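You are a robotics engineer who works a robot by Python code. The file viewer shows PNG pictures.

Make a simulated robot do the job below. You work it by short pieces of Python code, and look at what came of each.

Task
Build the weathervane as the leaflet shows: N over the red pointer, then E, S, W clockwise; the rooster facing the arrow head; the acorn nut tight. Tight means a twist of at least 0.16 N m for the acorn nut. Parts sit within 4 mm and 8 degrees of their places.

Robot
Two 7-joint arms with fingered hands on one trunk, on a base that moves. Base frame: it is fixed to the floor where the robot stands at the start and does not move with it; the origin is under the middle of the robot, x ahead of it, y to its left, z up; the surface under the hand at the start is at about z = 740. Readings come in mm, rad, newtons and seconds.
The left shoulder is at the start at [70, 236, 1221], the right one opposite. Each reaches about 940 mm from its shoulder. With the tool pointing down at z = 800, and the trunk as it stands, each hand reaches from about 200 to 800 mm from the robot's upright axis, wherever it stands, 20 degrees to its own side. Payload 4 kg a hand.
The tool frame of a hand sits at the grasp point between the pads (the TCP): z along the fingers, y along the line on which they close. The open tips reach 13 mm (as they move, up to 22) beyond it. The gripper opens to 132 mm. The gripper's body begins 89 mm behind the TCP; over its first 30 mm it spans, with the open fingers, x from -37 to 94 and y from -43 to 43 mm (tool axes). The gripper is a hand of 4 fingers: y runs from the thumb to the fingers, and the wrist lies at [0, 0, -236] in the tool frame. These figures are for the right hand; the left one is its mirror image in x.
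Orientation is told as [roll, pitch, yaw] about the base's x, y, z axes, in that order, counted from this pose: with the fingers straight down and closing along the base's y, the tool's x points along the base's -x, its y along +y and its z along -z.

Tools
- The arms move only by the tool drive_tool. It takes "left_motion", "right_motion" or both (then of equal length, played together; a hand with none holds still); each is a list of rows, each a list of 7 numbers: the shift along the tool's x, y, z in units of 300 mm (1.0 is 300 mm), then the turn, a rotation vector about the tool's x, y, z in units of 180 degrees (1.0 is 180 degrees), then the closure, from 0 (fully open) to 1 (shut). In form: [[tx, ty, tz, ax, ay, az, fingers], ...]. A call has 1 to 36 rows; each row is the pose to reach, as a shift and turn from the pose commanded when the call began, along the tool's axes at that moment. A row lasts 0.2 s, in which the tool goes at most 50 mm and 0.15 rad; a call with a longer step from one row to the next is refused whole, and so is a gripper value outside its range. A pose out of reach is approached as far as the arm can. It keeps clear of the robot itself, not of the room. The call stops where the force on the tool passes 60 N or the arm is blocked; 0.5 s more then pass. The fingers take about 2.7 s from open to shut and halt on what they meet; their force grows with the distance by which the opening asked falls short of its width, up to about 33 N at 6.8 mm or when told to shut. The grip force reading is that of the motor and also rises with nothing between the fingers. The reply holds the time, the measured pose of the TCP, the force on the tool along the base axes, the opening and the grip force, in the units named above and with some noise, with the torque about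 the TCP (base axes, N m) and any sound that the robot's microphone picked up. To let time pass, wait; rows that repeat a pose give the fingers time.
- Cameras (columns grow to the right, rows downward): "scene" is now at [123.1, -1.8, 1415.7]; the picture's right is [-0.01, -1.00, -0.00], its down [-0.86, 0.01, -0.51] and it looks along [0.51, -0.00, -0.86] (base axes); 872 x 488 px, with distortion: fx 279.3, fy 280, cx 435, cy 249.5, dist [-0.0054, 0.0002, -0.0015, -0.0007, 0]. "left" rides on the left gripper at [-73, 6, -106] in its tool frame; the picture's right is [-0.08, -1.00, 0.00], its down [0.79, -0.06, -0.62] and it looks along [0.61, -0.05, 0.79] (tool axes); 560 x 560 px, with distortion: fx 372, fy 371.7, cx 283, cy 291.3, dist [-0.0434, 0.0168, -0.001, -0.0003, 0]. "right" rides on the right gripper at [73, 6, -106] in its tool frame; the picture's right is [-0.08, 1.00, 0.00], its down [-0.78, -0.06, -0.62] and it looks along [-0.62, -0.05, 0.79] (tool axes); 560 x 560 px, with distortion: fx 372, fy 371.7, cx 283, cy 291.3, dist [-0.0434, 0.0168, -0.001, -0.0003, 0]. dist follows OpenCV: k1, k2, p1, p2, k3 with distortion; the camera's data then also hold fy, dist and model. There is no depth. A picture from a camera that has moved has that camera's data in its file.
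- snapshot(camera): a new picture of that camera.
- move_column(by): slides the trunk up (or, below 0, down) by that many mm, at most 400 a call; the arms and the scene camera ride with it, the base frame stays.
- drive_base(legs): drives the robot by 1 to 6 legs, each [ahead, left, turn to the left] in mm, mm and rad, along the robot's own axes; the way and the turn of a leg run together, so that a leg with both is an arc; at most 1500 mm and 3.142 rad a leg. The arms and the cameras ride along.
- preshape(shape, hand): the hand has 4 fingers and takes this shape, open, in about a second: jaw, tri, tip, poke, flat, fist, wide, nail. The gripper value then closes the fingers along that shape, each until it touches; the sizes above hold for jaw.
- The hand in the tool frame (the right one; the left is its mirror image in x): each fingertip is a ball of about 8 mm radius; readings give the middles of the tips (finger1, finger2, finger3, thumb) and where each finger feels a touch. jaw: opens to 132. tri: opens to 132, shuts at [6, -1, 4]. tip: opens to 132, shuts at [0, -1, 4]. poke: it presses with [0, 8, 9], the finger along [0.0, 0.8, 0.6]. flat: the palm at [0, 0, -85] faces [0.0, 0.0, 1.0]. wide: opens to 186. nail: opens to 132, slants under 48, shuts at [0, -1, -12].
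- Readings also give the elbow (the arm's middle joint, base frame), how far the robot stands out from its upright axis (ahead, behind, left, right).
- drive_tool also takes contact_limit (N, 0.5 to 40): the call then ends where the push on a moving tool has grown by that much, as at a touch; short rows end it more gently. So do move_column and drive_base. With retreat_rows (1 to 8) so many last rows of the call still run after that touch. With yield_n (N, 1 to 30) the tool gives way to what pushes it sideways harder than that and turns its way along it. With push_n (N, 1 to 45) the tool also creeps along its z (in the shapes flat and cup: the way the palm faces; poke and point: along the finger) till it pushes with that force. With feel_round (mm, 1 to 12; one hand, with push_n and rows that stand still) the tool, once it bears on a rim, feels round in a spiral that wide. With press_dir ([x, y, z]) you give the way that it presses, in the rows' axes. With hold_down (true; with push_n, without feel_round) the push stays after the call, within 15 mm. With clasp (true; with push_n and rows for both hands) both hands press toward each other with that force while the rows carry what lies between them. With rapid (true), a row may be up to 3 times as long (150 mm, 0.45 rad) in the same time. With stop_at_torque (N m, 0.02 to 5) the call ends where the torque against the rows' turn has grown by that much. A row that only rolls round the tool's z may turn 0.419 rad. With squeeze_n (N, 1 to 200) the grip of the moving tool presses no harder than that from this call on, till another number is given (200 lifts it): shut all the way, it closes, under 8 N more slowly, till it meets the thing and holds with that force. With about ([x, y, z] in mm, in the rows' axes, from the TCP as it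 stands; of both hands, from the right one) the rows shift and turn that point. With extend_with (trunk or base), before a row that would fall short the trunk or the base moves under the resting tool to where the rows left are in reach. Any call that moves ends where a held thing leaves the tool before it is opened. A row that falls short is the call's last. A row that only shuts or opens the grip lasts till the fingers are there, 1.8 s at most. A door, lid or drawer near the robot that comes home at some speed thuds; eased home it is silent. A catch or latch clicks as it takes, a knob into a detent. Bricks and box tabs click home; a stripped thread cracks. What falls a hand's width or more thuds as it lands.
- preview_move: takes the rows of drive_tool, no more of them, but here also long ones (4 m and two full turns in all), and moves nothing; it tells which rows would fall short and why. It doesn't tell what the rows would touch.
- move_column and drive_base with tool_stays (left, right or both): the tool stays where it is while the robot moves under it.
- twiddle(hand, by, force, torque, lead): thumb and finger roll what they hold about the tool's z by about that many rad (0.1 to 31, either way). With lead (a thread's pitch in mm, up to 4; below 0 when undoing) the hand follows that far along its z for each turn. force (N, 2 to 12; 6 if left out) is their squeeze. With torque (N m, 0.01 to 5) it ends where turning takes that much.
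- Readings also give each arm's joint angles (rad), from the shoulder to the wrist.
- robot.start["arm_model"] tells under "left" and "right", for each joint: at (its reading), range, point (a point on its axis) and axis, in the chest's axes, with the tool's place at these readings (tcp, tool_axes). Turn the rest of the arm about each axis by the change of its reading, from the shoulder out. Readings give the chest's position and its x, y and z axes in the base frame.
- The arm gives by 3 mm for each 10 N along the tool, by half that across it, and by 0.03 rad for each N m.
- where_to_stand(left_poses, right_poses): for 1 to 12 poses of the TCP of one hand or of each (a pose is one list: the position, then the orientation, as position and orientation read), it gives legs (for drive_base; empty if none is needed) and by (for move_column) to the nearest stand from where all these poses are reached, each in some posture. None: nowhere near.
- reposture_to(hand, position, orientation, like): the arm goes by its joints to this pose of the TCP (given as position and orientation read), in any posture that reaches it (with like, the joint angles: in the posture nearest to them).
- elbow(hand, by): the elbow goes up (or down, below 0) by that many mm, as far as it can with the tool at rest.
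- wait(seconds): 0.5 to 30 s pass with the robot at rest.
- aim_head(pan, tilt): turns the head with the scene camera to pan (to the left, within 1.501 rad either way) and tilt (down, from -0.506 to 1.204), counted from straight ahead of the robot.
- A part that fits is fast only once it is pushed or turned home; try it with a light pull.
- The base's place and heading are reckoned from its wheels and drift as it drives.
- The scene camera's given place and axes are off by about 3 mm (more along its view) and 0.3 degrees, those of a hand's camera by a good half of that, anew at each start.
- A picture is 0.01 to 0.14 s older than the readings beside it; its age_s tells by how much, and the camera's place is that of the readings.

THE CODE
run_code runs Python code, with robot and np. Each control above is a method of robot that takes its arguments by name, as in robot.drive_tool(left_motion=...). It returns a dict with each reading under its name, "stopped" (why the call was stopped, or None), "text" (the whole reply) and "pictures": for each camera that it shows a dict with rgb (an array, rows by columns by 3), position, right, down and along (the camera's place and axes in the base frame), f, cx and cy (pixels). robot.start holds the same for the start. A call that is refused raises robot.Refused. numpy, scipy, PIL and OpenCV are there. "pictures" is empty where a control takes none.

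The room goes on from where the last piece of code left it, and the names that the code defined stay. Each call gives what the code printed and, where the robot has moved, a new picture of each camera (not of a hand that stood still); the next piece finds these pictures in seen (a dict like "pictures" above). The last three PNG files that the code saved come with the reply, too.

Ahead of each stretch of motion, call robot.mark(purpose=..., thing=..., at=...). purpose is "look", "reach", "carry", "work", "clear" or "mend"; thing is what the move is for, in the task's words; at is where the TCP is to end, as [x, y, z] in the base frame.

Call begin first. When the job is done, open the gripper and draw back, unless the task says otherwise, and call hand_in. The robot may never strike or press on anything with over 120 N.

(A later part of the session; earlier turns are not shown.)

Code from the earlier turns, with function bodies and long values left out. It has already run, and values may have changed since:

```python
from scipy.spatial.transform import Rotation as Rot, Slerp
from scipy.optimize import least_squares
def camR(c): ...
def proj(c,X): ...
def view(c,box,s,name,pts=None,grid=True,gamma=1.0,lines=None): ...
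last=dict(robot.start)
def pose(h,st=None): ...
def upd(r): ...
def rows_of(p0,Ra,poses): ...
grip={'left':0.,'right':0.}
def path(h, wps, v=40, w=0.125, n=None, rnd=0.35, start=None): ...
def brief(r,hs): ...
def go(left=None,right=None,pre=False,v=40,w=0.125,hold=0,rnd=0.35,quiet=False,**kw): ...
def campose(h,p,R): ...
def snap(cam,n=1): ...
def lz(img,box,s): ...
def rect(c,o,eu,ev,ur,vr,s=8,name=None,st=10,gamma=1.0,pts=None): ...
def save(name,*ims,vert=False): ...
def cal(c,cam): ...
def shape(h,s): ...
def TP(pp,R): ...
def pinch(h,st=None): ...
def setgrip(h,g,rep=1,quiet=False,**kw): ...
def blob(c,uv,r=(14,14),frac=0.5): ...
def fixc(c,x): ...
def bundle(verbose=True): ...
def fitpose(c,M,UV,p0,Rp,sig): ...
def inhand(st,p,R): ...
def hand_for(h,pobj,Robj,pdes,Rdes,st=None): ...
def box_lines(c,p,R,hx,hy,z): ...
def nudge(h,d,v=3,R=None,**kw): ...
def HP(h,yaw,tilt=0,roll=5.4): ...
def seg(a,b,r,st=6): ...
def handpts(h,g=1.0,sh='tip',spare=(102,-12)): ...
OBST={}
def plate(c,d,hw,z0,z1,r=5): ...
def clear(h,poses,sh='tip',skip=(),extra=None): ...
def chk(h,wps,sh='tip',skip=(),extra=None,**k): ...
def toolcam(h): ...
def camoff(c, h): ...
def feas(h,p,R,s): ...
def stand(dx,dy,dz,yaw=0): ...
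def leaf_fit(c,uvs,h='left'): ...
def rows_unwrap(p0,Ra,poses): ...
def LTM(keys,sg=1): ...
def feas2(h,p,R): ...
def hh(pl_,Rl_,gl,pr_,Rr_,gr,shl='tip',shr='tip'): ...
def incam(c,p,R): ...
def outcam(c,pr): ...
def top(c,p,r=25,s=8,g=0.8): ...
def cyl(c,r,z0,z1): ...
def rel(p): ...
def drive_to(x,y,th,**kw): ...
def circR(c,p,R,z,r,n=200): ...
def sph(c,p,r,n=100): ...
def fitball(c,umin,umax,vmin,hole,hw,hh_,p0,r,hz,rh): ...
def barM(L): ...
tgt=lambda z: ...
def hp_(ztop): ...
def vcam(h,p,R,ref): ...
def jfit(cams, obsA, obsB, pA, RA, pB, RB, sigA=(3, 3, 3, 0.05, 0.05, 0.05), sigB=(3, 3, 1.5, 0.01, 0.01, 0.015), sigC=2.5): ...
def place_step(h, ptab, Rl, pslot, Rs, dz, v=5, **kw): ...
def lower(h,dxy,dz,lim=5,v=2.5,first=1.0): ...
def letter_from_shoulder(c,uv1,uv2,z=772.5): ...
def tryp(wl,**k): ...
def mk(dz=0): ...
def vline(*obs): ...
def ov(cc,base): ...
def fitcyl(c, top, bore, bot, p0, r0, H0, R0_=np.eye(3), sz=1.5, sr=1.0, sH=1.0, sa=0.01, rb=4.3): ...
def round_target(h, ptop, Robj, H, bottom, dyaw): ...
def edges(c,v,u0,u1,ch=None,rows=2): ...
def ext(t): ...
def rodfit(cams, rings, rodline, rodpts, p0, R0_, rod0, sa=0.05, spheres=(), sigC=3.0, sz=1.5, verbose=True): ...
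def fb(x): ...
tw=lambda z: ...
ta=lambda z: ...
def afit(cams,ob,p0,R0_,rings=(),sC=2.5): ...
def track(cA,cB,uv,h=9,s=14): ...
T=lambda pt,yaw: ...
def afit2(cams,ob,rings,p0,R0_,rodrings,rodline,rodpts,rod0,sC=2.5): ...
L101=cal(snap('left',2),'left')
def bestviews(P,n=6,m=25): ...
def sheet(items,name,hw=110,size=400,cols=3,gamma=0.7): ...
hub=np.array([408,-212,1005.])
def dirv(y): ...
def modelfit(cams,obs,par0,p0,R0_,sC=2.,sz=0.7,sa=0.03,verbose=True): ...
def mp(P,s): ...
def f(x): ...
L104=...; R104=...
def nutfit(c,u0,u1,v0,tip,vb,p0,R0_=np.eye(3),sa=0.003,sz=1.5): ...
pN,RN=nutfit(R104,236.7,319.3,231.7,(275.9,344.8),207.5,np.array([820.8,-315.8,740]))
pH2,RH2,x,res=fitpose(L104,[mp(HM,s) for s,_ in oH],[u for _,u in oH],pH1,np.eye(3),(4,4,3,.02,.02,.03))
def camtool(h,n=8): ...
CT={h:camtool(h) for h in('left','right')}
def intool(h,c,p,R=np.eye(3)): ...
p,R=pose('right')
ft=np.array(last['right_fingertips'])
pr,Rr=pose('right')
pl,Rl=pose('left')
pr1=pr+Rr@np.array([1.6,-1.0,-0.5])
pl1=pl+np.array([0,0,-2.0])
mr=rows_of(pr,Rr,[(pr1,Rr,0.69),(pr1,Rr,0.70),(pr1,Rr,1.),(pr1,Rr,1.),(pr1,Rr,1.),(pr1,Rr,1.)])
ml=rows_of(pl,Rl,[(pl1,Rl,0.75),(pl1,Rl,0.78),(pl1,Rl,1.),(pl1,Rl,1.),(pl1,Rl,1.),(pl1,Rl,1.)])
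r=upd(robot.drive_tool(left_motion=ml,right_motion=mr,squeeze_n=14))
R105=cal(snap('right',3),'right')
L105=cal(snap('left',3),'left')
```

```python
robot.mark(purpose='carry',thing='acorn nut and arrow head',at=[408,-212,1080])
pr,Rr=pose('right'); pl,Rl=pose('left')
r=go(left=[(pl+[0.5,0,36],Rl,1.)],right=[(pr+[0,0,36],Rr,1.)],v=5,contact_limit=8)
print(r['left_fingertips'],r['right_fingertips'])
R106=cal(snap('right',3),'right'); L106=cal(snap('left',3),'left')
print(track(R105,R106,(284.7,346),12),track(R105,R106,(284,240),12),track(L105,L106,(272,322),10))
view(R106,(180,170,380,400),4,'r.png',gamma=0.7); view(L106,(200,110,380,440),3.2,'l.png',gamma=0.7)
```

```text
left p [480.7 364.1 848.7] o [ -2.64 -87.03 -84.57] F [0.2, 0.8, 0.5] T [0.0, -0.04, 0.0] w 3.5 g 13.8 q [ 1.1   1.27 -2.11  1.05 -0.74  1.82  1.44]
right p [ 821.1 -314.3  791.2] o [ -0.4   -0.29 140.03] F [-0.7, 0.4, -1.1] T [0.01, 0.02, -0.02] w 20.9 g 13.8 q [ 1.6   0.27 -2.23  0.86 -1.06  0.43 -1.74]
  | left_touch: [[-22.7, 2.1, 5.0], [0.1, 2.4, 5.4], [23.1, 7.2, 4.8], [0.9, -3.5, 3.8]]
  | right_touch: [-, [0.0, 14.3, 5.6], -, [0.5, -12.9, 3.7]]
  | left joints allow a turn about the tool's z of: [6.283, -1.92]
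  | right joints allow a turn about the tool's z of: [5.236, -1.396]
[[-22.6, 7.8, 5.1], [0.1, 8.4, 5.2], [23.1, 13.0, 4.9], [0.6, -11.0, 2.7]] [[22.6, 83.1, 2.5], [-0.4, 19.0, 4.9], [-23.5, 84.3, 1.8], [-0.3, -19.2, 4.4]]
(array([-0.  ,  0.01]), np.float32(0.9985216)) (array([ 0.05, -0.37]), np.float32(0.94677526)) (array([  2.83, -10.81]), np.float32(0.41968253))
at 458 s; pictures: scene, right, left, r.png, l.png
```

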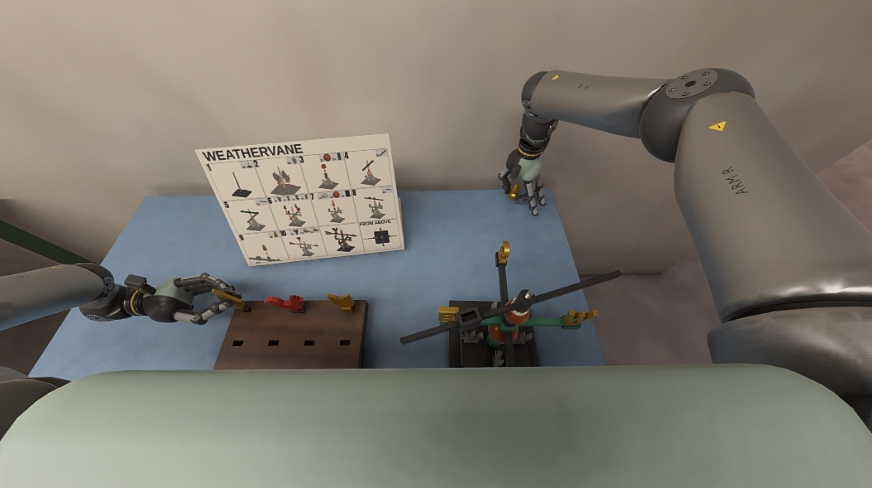

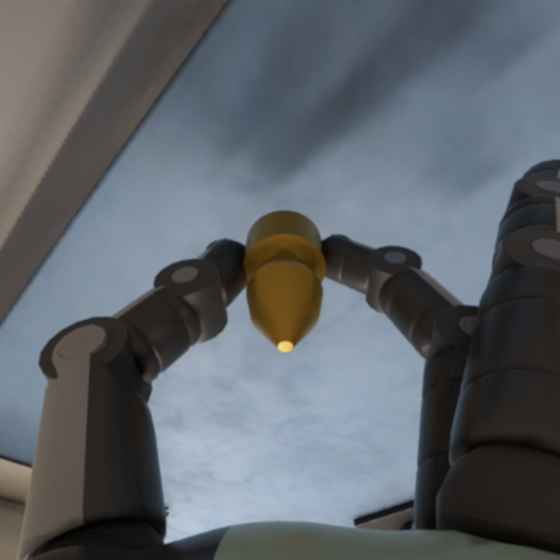

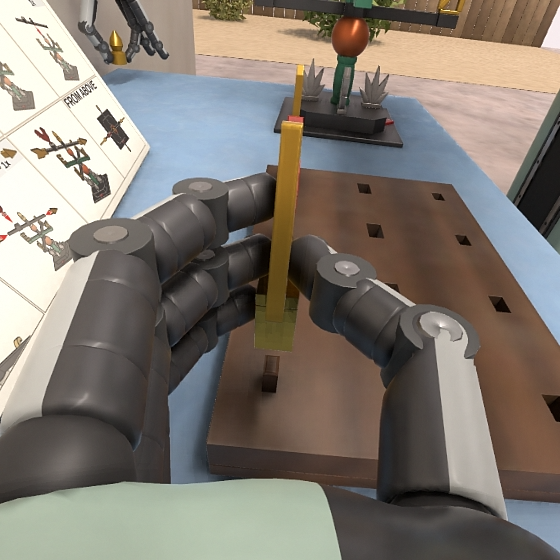

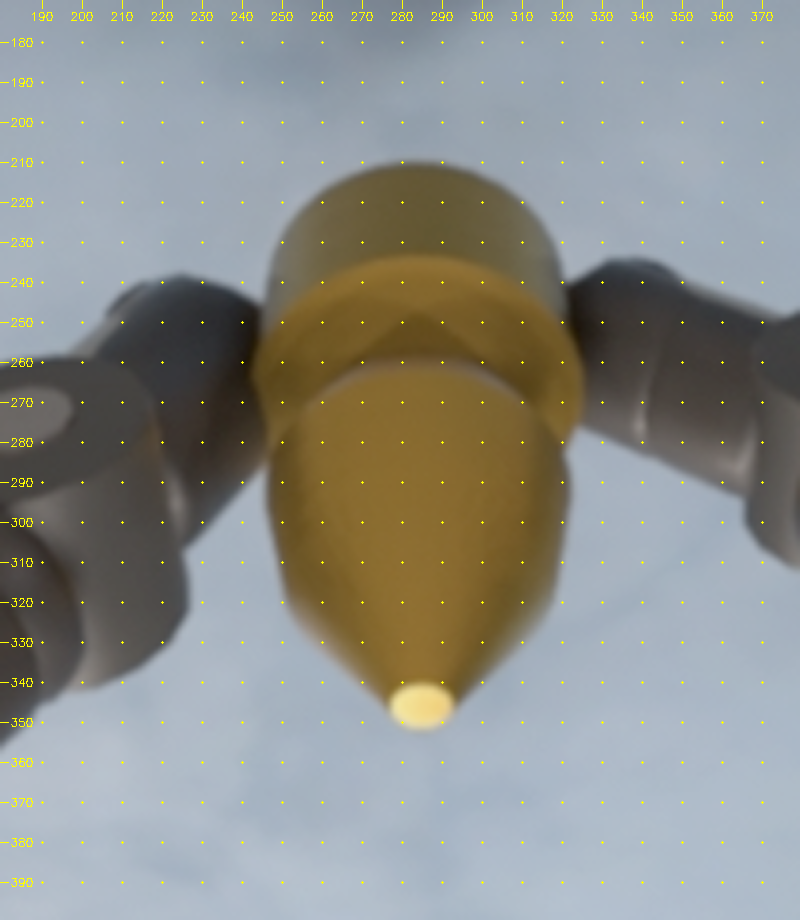

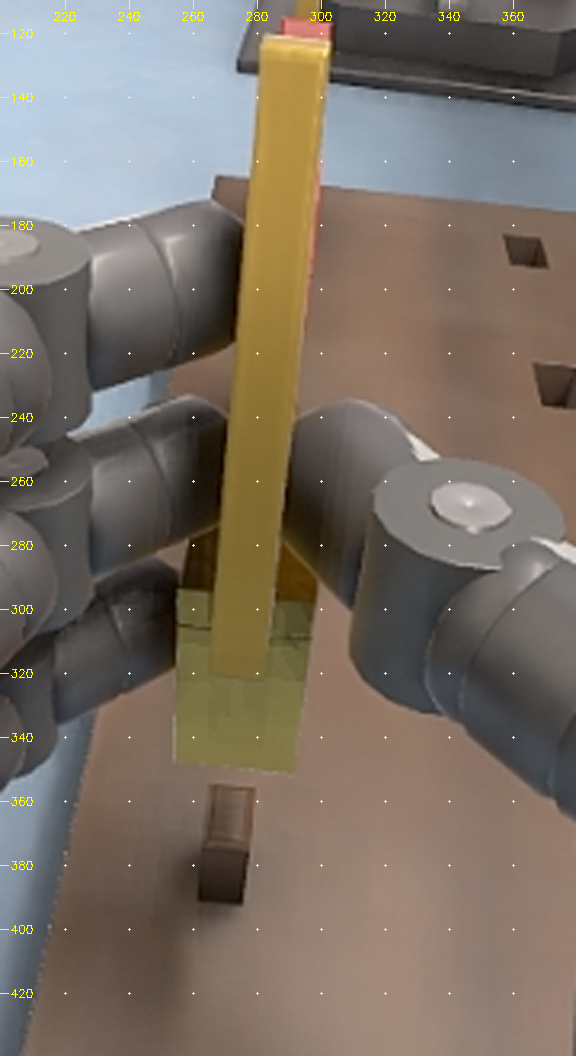

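```python
Fx,Fy=-25,-328
Fs=stand(Fx,Fy,0,0); ya=107; ph_=hub-dirv(ya)*205
print('head place',feas('left',ph_,HP('left',ya+180,3,2.6),Fs),feas('left',ph_-dirv(ya)*35,HP('left',ya+180,3,2.6),Fs),'at88',feas('left',hub-dirv(88)*190,HP('left',268,3,2.6),Fs))
print('nut',feas('right',[408,-212,1050],HP('right',150,0,0),Fs),feas('right',[408,-212,1090],HP('right',150,0,0),stand(Fx,-95,0,0)),feas('right',[575,-201,1090],HP('right',150,0,0),last))
print('rooster',feas('left',[481,243,815],HP('left',90,0),Fs),feas('left',[410,-125,1075],HP('left',88,0),Fs),'tail',feas('left',[481,120,815],HP('left',90,0),Fs),feas('left',hub+dirv(88)*240,HP('left',88,90),Fs),feas('left',[481,120,815],HP('left',270,-75),Fs),feas('left',hub+dirv(88)*240,HP('left',88,15),Fs))
dx,dy=Fx-141.8,Fy+84.2
pl,Rl=pose('left'); pr,Rr=pose('right')
wl=[(np.array([495,335,925.]),HP('left',270,-87,2.6),1.),(np.array([475-dx,-20-dy,1070.]),HP('left',270,-87,2.6),1.)]
wr=[(np.array([790,-305,880.]),HP('right',142,0,0),1.),(np.array([408-dx,-201,1092.]),HP('right',150,0,0),1.)]
OBST.pop('nut',None); OBST.pop('head',None)
HX=np.array([[x,0,4,12] for x in(-40,-20,0,20,36)],float); NX=np.array([[0,0,5,15]],float)
chk('left',wl,'jaw',extra=HX); chk('right',wr,'tip',extra=NX)
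r=go(left=wl,right=wr,pre=True,v=28,w=0.1)
```

```text
head place 0.22(j2) 0.11(j2) at88 0.18(j7)
nut 0.27(j2) 0.31(j5) 0.31(j5)
rooster 0.20(j5) 0.24(j5) tail 0.23(j5) 0.34(j6) 0.27(j6) 0.09(j5)
clear {}
clear {}
17 rows: every row is in reach
left fingertips at the last pose, as now bent (base frame): [[650.0, 217.0, 1093.0], [650.0, 218.0, 1070.0], [655.0, 220.0, 1047.0], [631.0, 220.0, 1070.0]]
right fingertips at the last pose, as now bent (base frame): [[554.0, -285.0, 1091.0], [566.0, -218.0, 1087.0], [514.0, -263.0, 1091.0], [585.0, -185.0, 1088.0]]
at 458 s; pictures: scene
```

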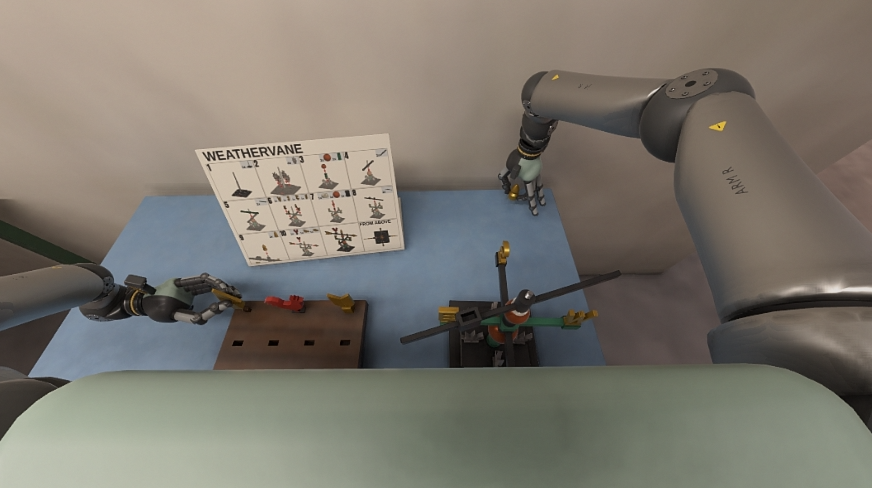

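```python
r=go(left=wl,right=wr,v=26,w=0.1)
R107=cal(snap('right',2),'right'); L107=cal(snap('left',2),'left')
print(track(R106,R107,(284.7,346),12),track(R106,R107,(284,240),12),track(L106,L107,(275,300),20))
print(last['right_fingertips'],last['left_fingertips'],last['stands out'])
```

```text
left p [ 640.6  224.9 1070. ] o [  5.67 -86.97 -92.82] F [-0.5, -0.5, 0.4] T [0.01, 0.0, -0.03] w 3.4 g 14.0 q [ 0.65  1.23 -0.55  1.48 -1.21  1.2   2.  ]
right p [ 576.2 -200.9 1092.2] o [  0.23   0.11 150.11] F [0.4, 0.3, -1.0] T [-0.01, -0.01, 0.0] w 20.8 g 13.6 q [ 2.41  0.5  -2.    2.08 -1.23  0.64 -1.09]
  | left_touch: [[-23.1, 3.6, 4.7], [0.5, 2.6, 4.6], [22.9, 5.7, 4.1], [-0.3, -4.3, 3.3]]
  | right_touch: [-, [-0.2, 14.1, 5.1], -, [0.4, -13.3, 4.2]]
  | left joints allow a turn about the tool's z of: [6.283, -1.047]
  | right joints allow a turn about the tool's z of: [4.014, -1.92]
(array([ 0.06, -0.91]), np.float32(0.71788085)) (array([-0.89, -0.35]), np.float32(0.84983957)) (array([1.17, 0.64]), np.float32(0.8852409))
[[22.6, 83.1, 2.5], [-0.4, 19.0, 4.9], [-23.5, 84.3, 1.8], [-0.3, -19.2, 4.4]] [[-23.0, 8.9, 5.0], [0.1, 8.4, 5.2], [23.7, 12.4, 4.1], [0.6, -11.0, 2.7]] [552.0, 288.0, 629.0, 449.0]
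at 463 s; pictures: scene, right, left
```

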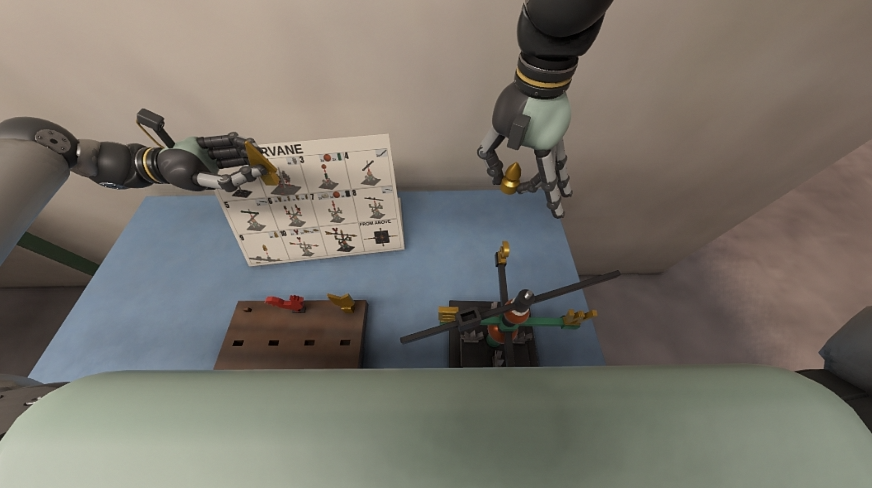

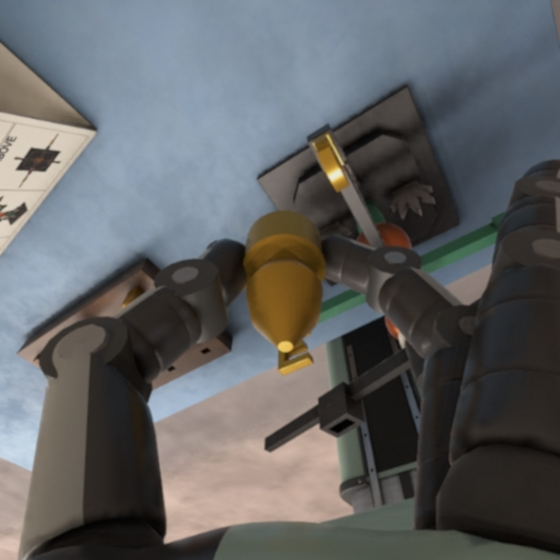

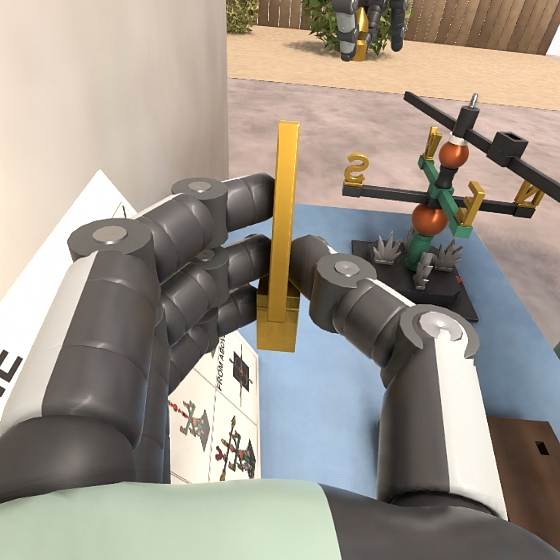

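```python
r=drive_to(Fx,-95,0)
if not r.get('stopped'):
    r=drive_to(Fx,Fy,0,tool_stays='right')
R108=cal(snap('right',3),'right'); L108=cal(snap('left',3),'left'); S108=cal(snap('scene',3),'scene')
view(R108,(200,120,380,370),4.2,'r.png',gamma=0.7)
u,v=proj(L108,np.array([408,-212,1055.]))[0]; view(L108,(u-50,v-70,u+50,v+70),7.5,'l.png',gamma=0.7)
```

```text
left p [ 477.7  212.1 1069.3] o [  5.5  -87.09 -92.59] F [1.6, 0.9, 0.2] T [0.0, -0.03, -0.02] w 3.4 g 13.6 q [ 0.65  1.23 -0.55  1.47 -1.21  1.2   2.  ]
right p [ 413.7 -212.2 1093.6] o [  0.23   0.11 150.23] F [0.5, 0.1, 0.0] T [0.03, 0.04, -0.03] w 20.8 g 14.4 q [ 2.41  0.5  -2.    2.08 -1.23  0.64 -1.09]
  | left_touch: [[-22.9, 2.7, 4.7], [0.4, 1.8, 4.9], [23.6, 5.7, 4.0], [-0.5, -3.9, 3.5]]
  | right_touch: [-, [0.4, 14.6, 5.0], -, [0.0, -12.6, 5.0]]
[-22.0, -90.2, 0.004]
left p [ 475.8   30.9 1070.3] o [  6.02 -87.15 -93.39] F [-0.3, 0.2, -0.2] T [0.02, 0.01, -0.02] w 3.4 g 14.0 q [ 0.65  1.23 -0.55  1.48 -1.21  1.2   2.01]
right p [ 413.4 -212.2 1092. ] o [  0.23   0.11 150.06] F [0.2, 0.5, -1.3] T [-0.01, 0.01, 0.0] w 20.8 g 13.5 q [ 2.32  0.03 -1.86  1.73 -1.18  0.69 -0.9 ]
STOPPED stopped in leg 1: the robot was blocked (the scanner: something stands in the base's way); the commanded pose is now the measured one
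  | left_touch: [[-22.4, 3.2, 5.1], [-0.2, 2.4, 5.2], [23.2, 6.2, 4.6], [0.1, -3.8, 3.5]]
  | right_touch: [-, [-0.1, 13.9, 4.8], -, [-0.1, -13.0, 4.2]]
  | stops so far: 1
  | stopped in leg 1: the robot was blocked (the scanner: something stands in the base's way); the commanded pose is now the measured one
[-21.2, -274.3, -0.002]
at 472 s; pictures: scene, right, left, r.png, l.png
```

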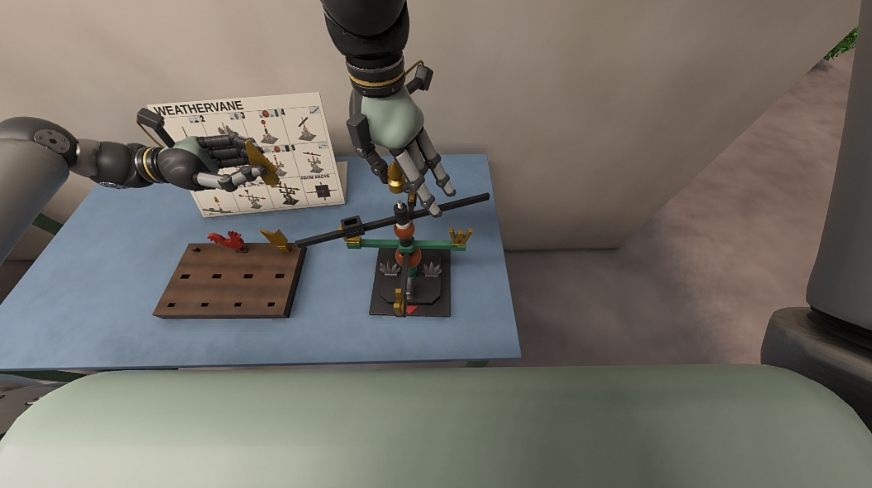

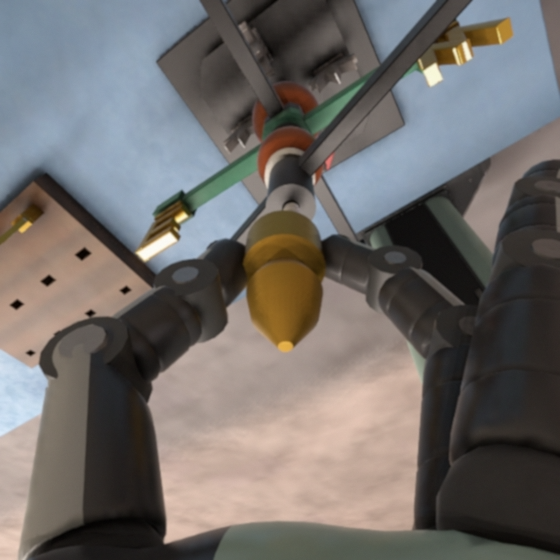

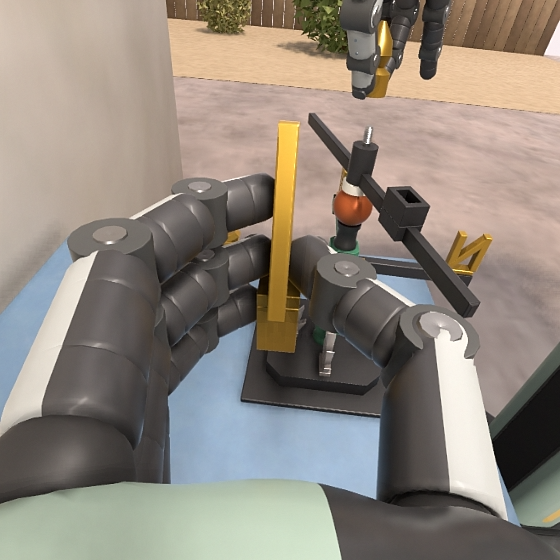

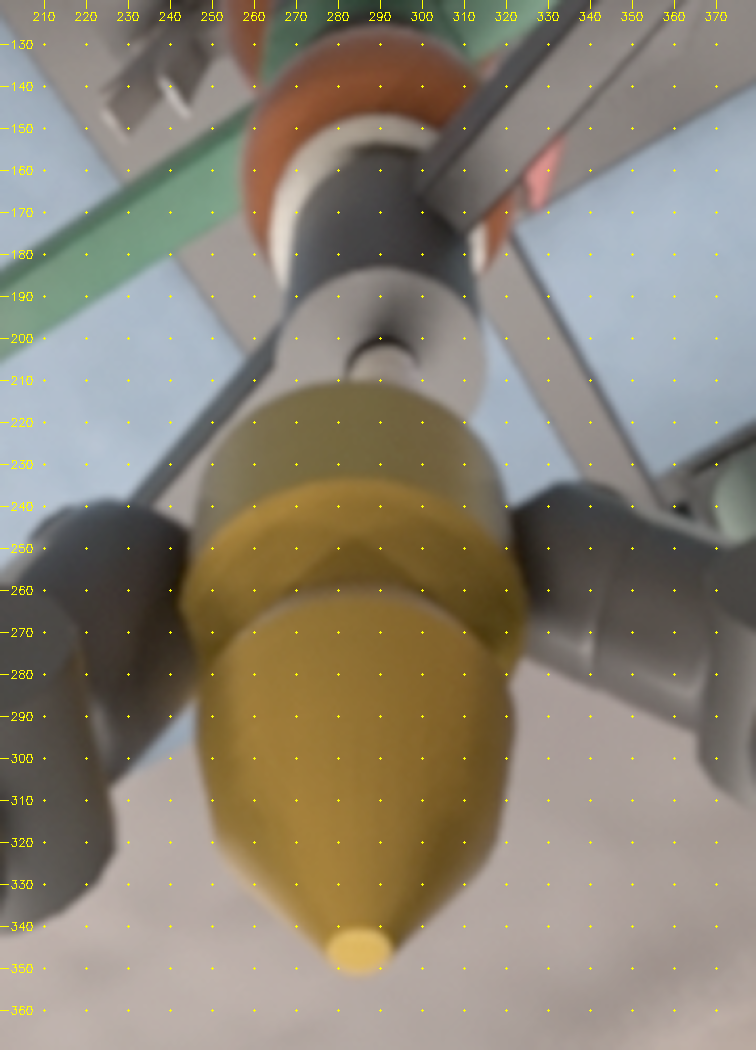

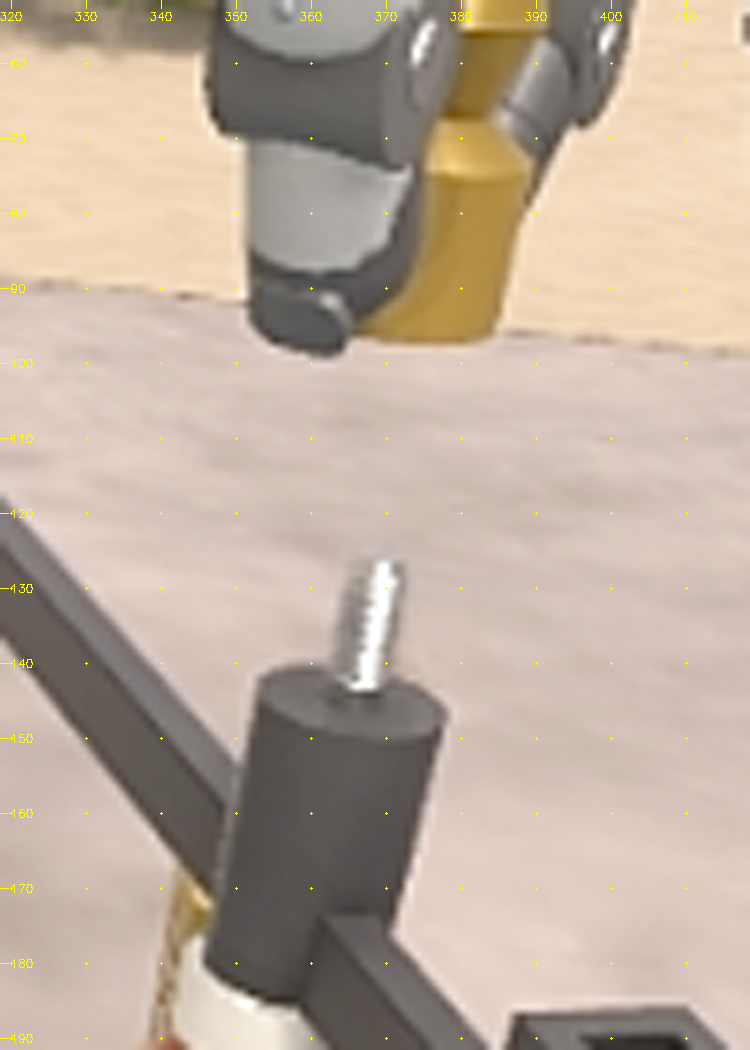

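```python
view(S108,(375,155,430,240),11,'s.png',gamma=0.7)
import textwrap
def nutrod(cams,nr,npt,rr,rpt,p0,rod0,sC=2.5,sa=0.04):
    # nr: nut rings (cam,z,r,feat); npt: (cam,z,uv); rr: rod rings (cam,dz from top,r,feat); rpt: (cam,dz,uv)
    n=len(cams)
    def un(x): return p0+x[:3],Rot.from_rotvec([x[3],x[4],0]).as_matrix(),rod0+x[5:8],[np.zeros(3)]+[x[8+3*i:11+3*i] for i in range(n-1)]
    def f(x):
        p,R,rod,d=un(x); o=[]
        for i,z,r_,ft in nr: e=ext(circR(cams[i],p+d[i],R,z,r_)); o+=[e[k]-v for k,v in ft.items()]
        for i,z,uv in npt: o+=list(proj(cams[i],p+d[i]+R[:,2]*z)[0]-uv)
        for i,z,r_,ft in rr: e=ext(circR(cams[i],rod+d[i],np.eye(3),z,r_)); o+=[e[k]-v for k,v in ft.items()]
        for i,z,uv in rpt: o+=list(proj(cams[i],rod+d[i]+[0,0,z])[0]-uv)
        return np.r_[np.array(o)/0.35,x[:3]/[4,4,1.5],x[3:5]/sa,x[5:8]/[5,5,2],x[8:]/sC]
    s=least_squares(f,np.zeros(8+3*(n-1))); p,R,rod,d=un(s.x)
    print('res',np.round(s.fun[:-8-3*(n-1)]*0.35,1).tolist()); C=np.linalg.inv(s.jac.T@s.jac); J=np.zeros((3,len(s.x))); J[:,:3]=np.eye(3); J[:,5:8]=-np.eye(3)
    print('nut',p,'axis',np.degrees(R[:2,2]),'rod',rod,d[1:],'\nnut-rod',p-rod,'sd',np.sqrt(np.diag(J@C@J.T))); return p,R,rod
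nr=[(0,16.7,14,dict(u0=242.3,u1=325.2,v0=233.3)),(0,0,14,dict(v0=210)),(1,0,14,dict(u1=384.8,v1=97.3)),(1,16.7,14,dict(u1=389.2))]
npt=[(0,52.4,(285,345.8))]
rr=[(0,-14.8,11.6,dict(u0=265,u1=315.3,v0=183)),(0,-53.2,14.2,dict(u0=263.7,u1=315.7,v0=146.7)),(1,-14.8,11.6,dict(u0=352.8,u1=378,v1=150.2))]
rpt=[(1,0,(368.8,126.7))]
pN1,RN1,rod5=nutrod([R108,L108],nr,npt,rr,rpt,pose('right')[0]-[0,0,15.3],np.array([408,-212,1051.]))
```

```text
res [-0.6, 0.2, -0.8, -0.1, 0.7, 0.2, 1.0, 0.1, 0.3, 0.9, 0.0, -1.4, -0.1, -0.5, 2.6, -0.5, -0.8, -1.4, -0.6, 1.1]
nut [ 413.41 -213.12 1079.32] axis [ 0.61 -1.01] rod [ 407.91 -213.67 1051.08] [array([ 0.12, -0.03, -0.94])] 
nut-rod [ 5.5   0.56 28.23] sd [0.17 0.17 0.35]
at 472 s; pictures: s.png
```

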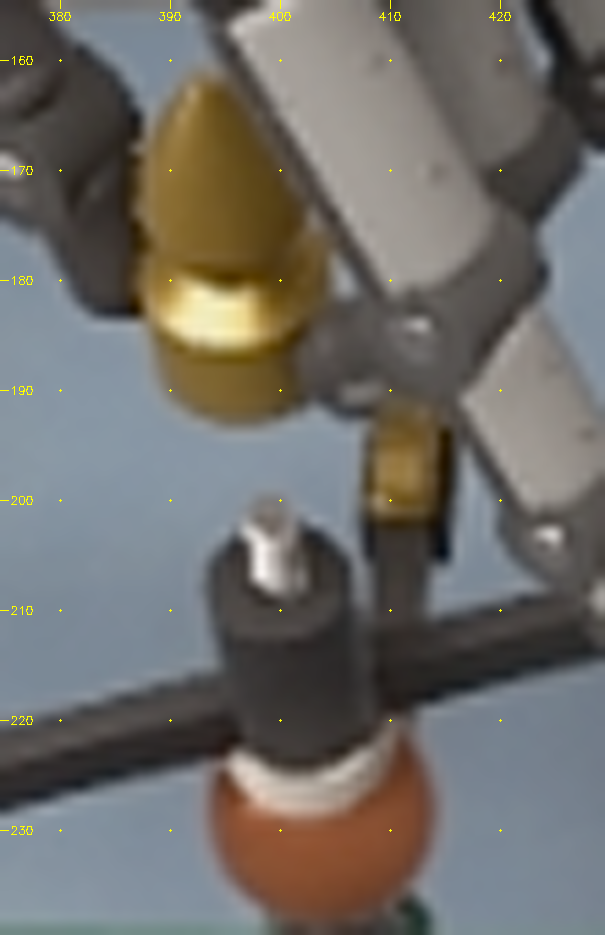

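```python
nr2=nr+[(2,16.7,14,dict(u0=387.3,u1=404.6)),(2,0,14,dict(v1=193))]; npt2=npt+[(2,52.4,(393.3,161.8))]
rr2=[rr[0],rr[2],(0,-53.2,14.2,dict(uc=289.7)),(2,-14.8,11.6,dict(u0=393.3,u1=406.8,v1=212.8))]; rpt2=rpt+[(2,0,(399,201.5))]
pN1,RN1,rod5=nutrod([R108,L108,S108],nr2,npt2,rr2,rpt2,pose('right')[0]-[0,0,15.3],np.array([408,-212,1051.]))
p,R=pose('right')
pn=p+(rod5+[0,0,4]-pN1); print(pn)
r=go(right=[(pn+[0,0,8],HP('right',150,0,0),1.),(pn,HP('right',150,0,0),1.)],v=7)
R109=cal(snap('right',3),'right'); L109=cal(snap('left',3),'left'); S109=cal(snap('scene',3),'scene')
view(R109,(225,130,345,370),4.2,'r.png',gamma=0.7); view(L109,(335,80,405,165),11,'l.png',gamma=0.7); view(S109,(375,165,430,235),13,'s.png',gamma=0.7)
```

```text
res [-0.1, -0.1, -0.4, -0.1, 0.2, -0.0, 0.7, -0.2, 0.5, 0.6, 0.0, 0.2, 0.1, -0.3, 1.0, -0.4, 0.4, -0.2, -0.5, -1.2, -0.4, -0.1, -0.2, -0.3, -0.3, 1.2, -0.0, 0.0]
nut [ 413.03 -212.89 1078.25] axis [ 0.07 -0.6 ] rod [ 406.81 -212.89 1049.87] [array([1.14, 0.41, 0.55]), array([ 0.6 ,  0.63, -0.72])] 
nut-rod [ 6.22 -0.01 28.38] sd [0.18 0.17 0.32]
[ 407.18 -212.19 1067.62]
right p [ 407.2 -211.6 1068. ] o [  0.23   0.11 150.06] F [-0.1, -0.1, -0.1] T [0.0, -0.04, 0.0] w 20.8 g 13.8 q [ 2.28  0.04 -1.86  1.77 -1.16  0.64 -0.86]
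  | left_touch: [[-23.5, 2.9, 5.5], [-1.2, 2.0, 5.5], [23.0, 6.5, 4.3], [-0.2, -4.5, 3.6]]
  | right_touch: [-, [0.5, 13.8, 5.5], -, [-0.4, -13.0, 4.2]]
  | right joints allow a turn about the tool's z of: [3.84, -2.618]
  | stops so far: 1
at 474 s; pictures: scene, right, r.png, l.png, s.png
```

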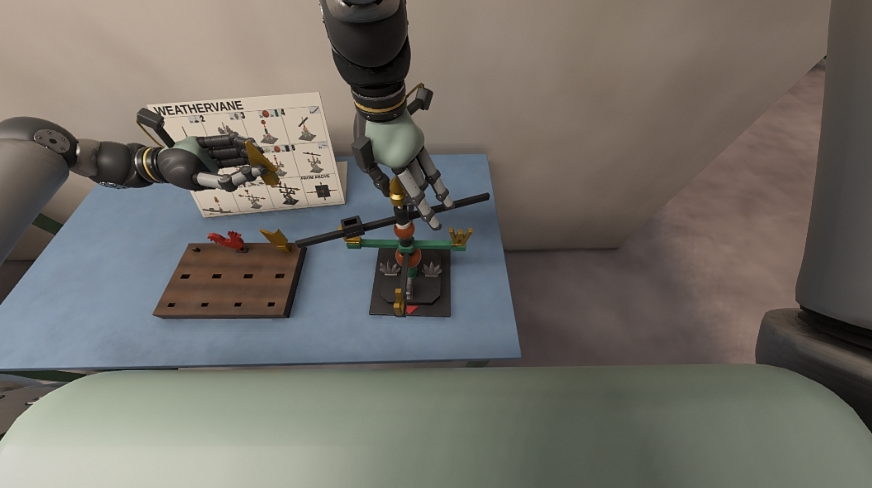

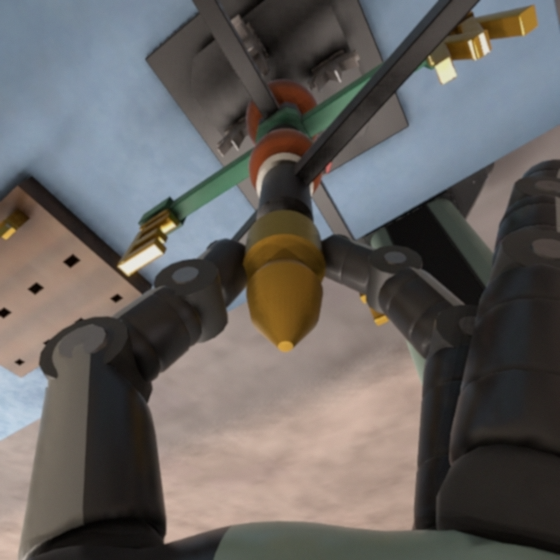

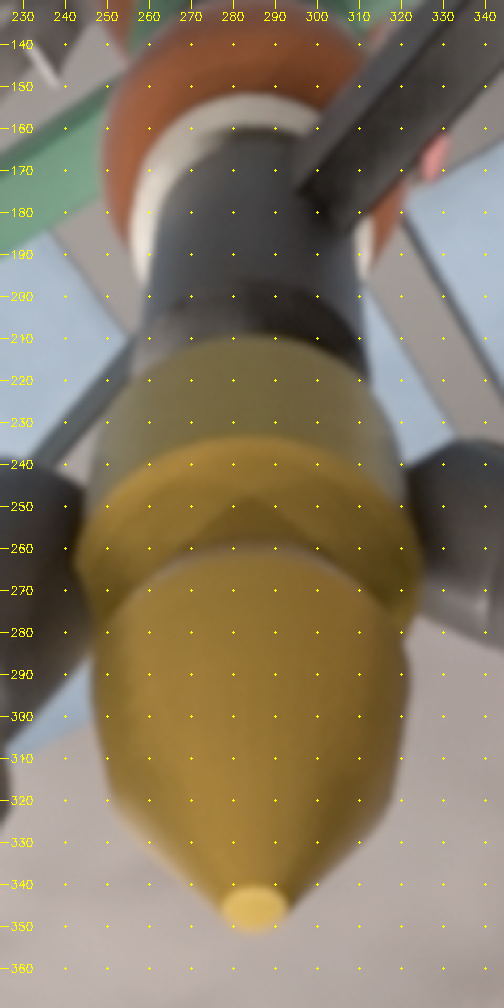

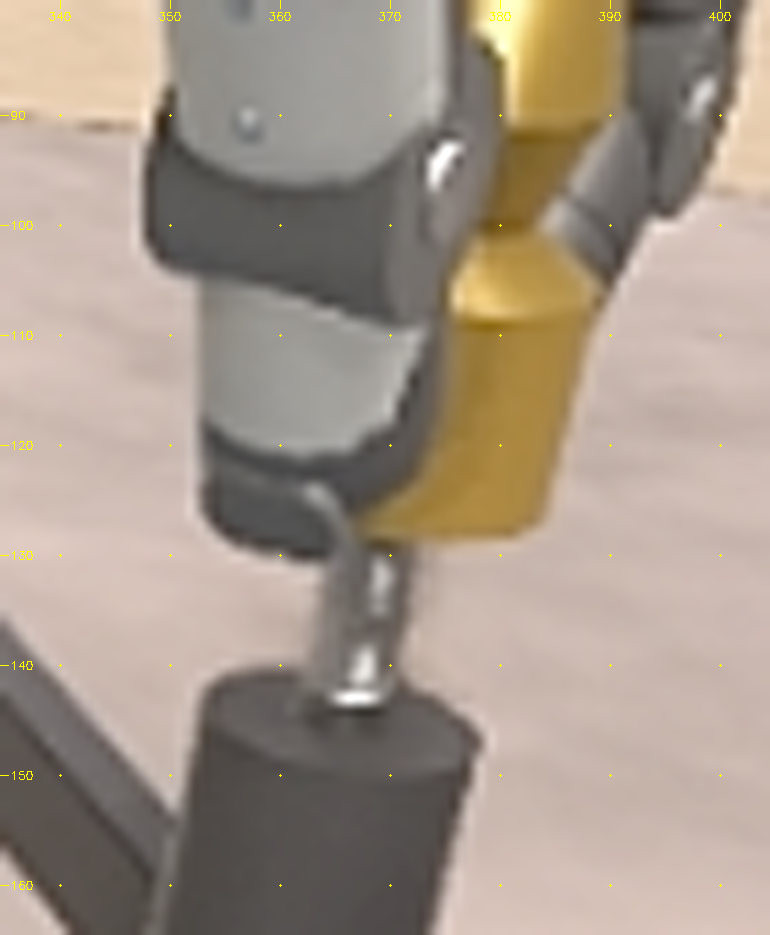

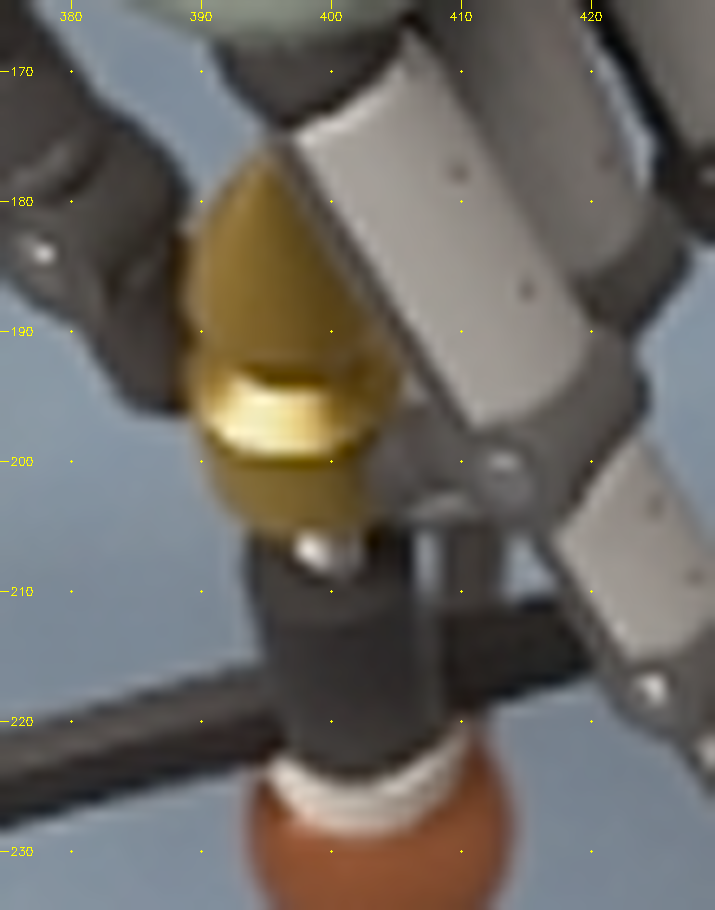

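```python
nr3=[nr[0],nr[1],(1,0,14,dict(u1=384.3,v1=128.7)),(1,16.7,14,dict(u1=389.0)),(2,16.7,14,dict(u0=388.8,u1=405.9)),(2,0,14,dict(v1=206))]
rr3=[(0,-14.8,11.6,dict(v0=195.7)),(0,-53.2,14.2,dict(uc=284.2)),(0,-53.2,11.6,dict(v0=159.6)),(1,-14.8,11.6,dict(u0=352.8,u1=378.2,v1=150.2)),(2,-14.8,11.6,dict(u0=393.3,u1=406.8,v1=212.8))]
pN2,RN2,rod6=nutrod([R109,L109,S109],nr3,npt,rr3,[(1,0,(368.8,126.7)),(2,0,(399,201.5))],pose('right')[0]-[0,0,14],rod5)
```

```text
res [-0.3, 0.0, -0.6, -0.1, 0.6, -0.0, 0.5, -0.1, 0.1, 0.3, 0.0, 0.3, -1.2, 0.3, 2.1, -0.2, -0.7, -1.2, 0.0, -0.1, -0.4, -0.3, 1.2, 0.1, -0.0]
nut [ 408.07 -212.88 1054.17] axis [ 0.31 -0.72] rod [ 407.76 -213.61 1050.33] [array([0.17, 0.83, 0.08]), array([-0.85,  0.96, -0.44])] 
nut-rod [0.31 0.73 3.84] sd [0.18 0.2  0.31]
at 474 s; pictures: none, as the robot has not moved
```

```python
r=lower('right',[-0.3,-0.7],12,lim=4,v=1.5,first=1.5)
R110=cal(snap('right',3),'right'); L110=cal(snap('left',3),'left')
print(track(R109,R110,(284.7,346),12),track(R109,R110,(284,240),12))
view(L110,(335,80,405,165),11,'l.png',gamma=0.7)
```

```text
right p [ 407.4 -212.2 1056.3] o [  0.23   0.11 150.06] F [-0.6, 1.0, 1.0] T [0.01, 0.04, 0.05] w 21.0 g 13.7 q [ 2.25  0.04 -1.87  1.78 -1.15  0.61 -0.85]
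  | left_touch: [[-23.4, 3.5, 5.1], [-0.1, 2.1, 4.1], [22.9, 5.4, 4.4], [0.0, -3.9, 4.2]]
  | right_touch: [-, [1.1, 13.2, 4.6], -, [-0.4, -13.2, 4.0]]
  | right joints allow a turn about the tool's z of: [3.84, -2.618]
  | stops so far: 1
(array([-0.78,  0.92]), np.float32(0.99758506)) (array([-0.66,  0.56]), np.float32(0.97679305))
at 476 s; pictures: scene, right, l.png
```

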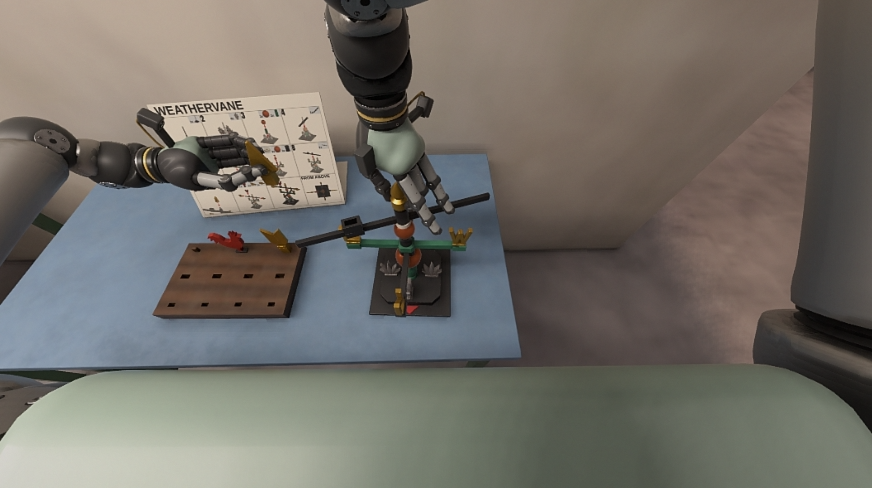

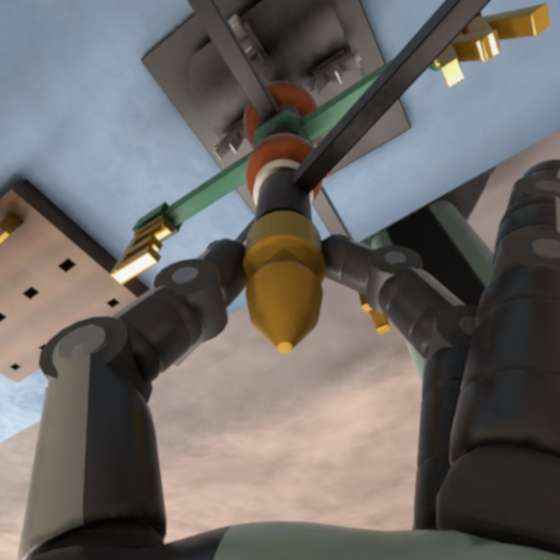

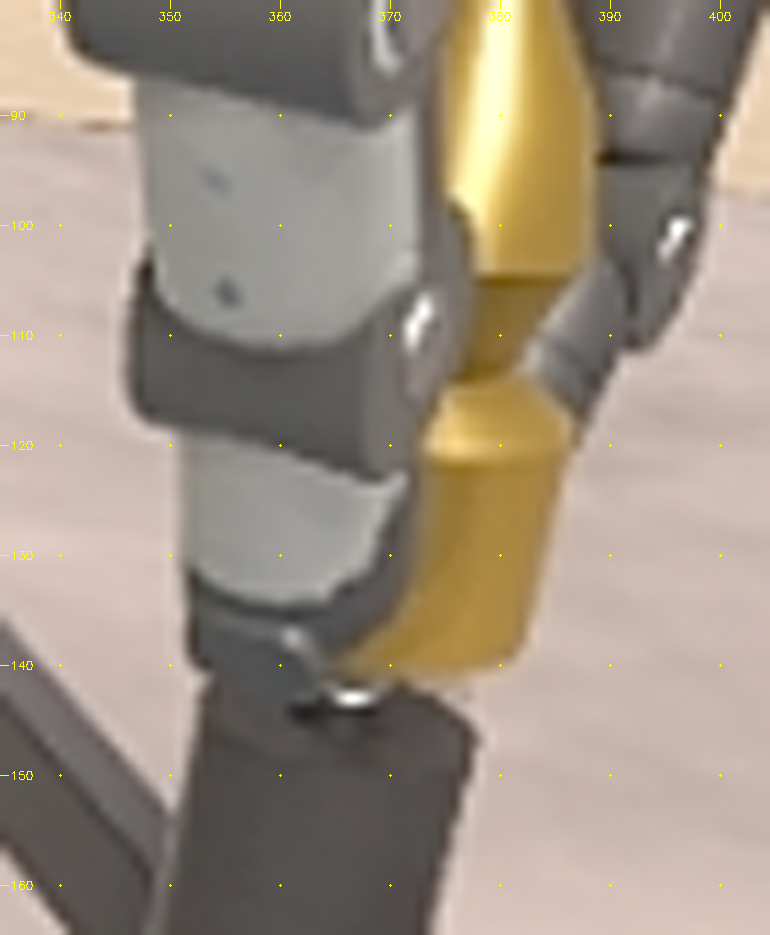

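```python
robot.mark(purpose='work',thing='acorn nut',at=[407.2,-211.9,1050])
r=lower('right',[-0.1,0.3],3,lim=3,v=1.0,first=0.7)
L111=cal(snap('left',3),'left')
view(L111,(335,80,405,165),9,'l.png',gamma=0.7); view(L101,(240,255,300,320),12,'t.png',gamma=1)
```

```text
right p [ 407.4 -212.1 1056.4] o [  0.23   0.11 150.06] F [0.1, -1.3, -0.5] T [0.01, 0.01, 0.02] w 20.7 g 14.3 q [ 2.26  0.04 -1.87  1.78 -1.15  0.61 -0.85]
STOPPED stopped in row 3 (right hand): the force on the tool changed by as much as was asked; the commanded pose now lies on the row's line, as far along as the tool got
  | left_touch: [[-23.1, 2.6, 5.1], [0.3, 2.1, 5.3], [22.9, 6.1, 3.1], [0.2, -3.8, 3.7]]
  | right_touch: [-, [0.3, 13.6, 5.3], -, [0.5, -13.3, 4.3]]
  | right joints allow a turn about the tool's z of: [3.84, -2.618]
  | stops so far: 1
  | stopped in row 3 (right hand): the force on the tool changed by as much as was asked; the commanded pose now lies on the row's line, as far along as the tool got
at 477 s; pictures: scene, l.png, t.png
```

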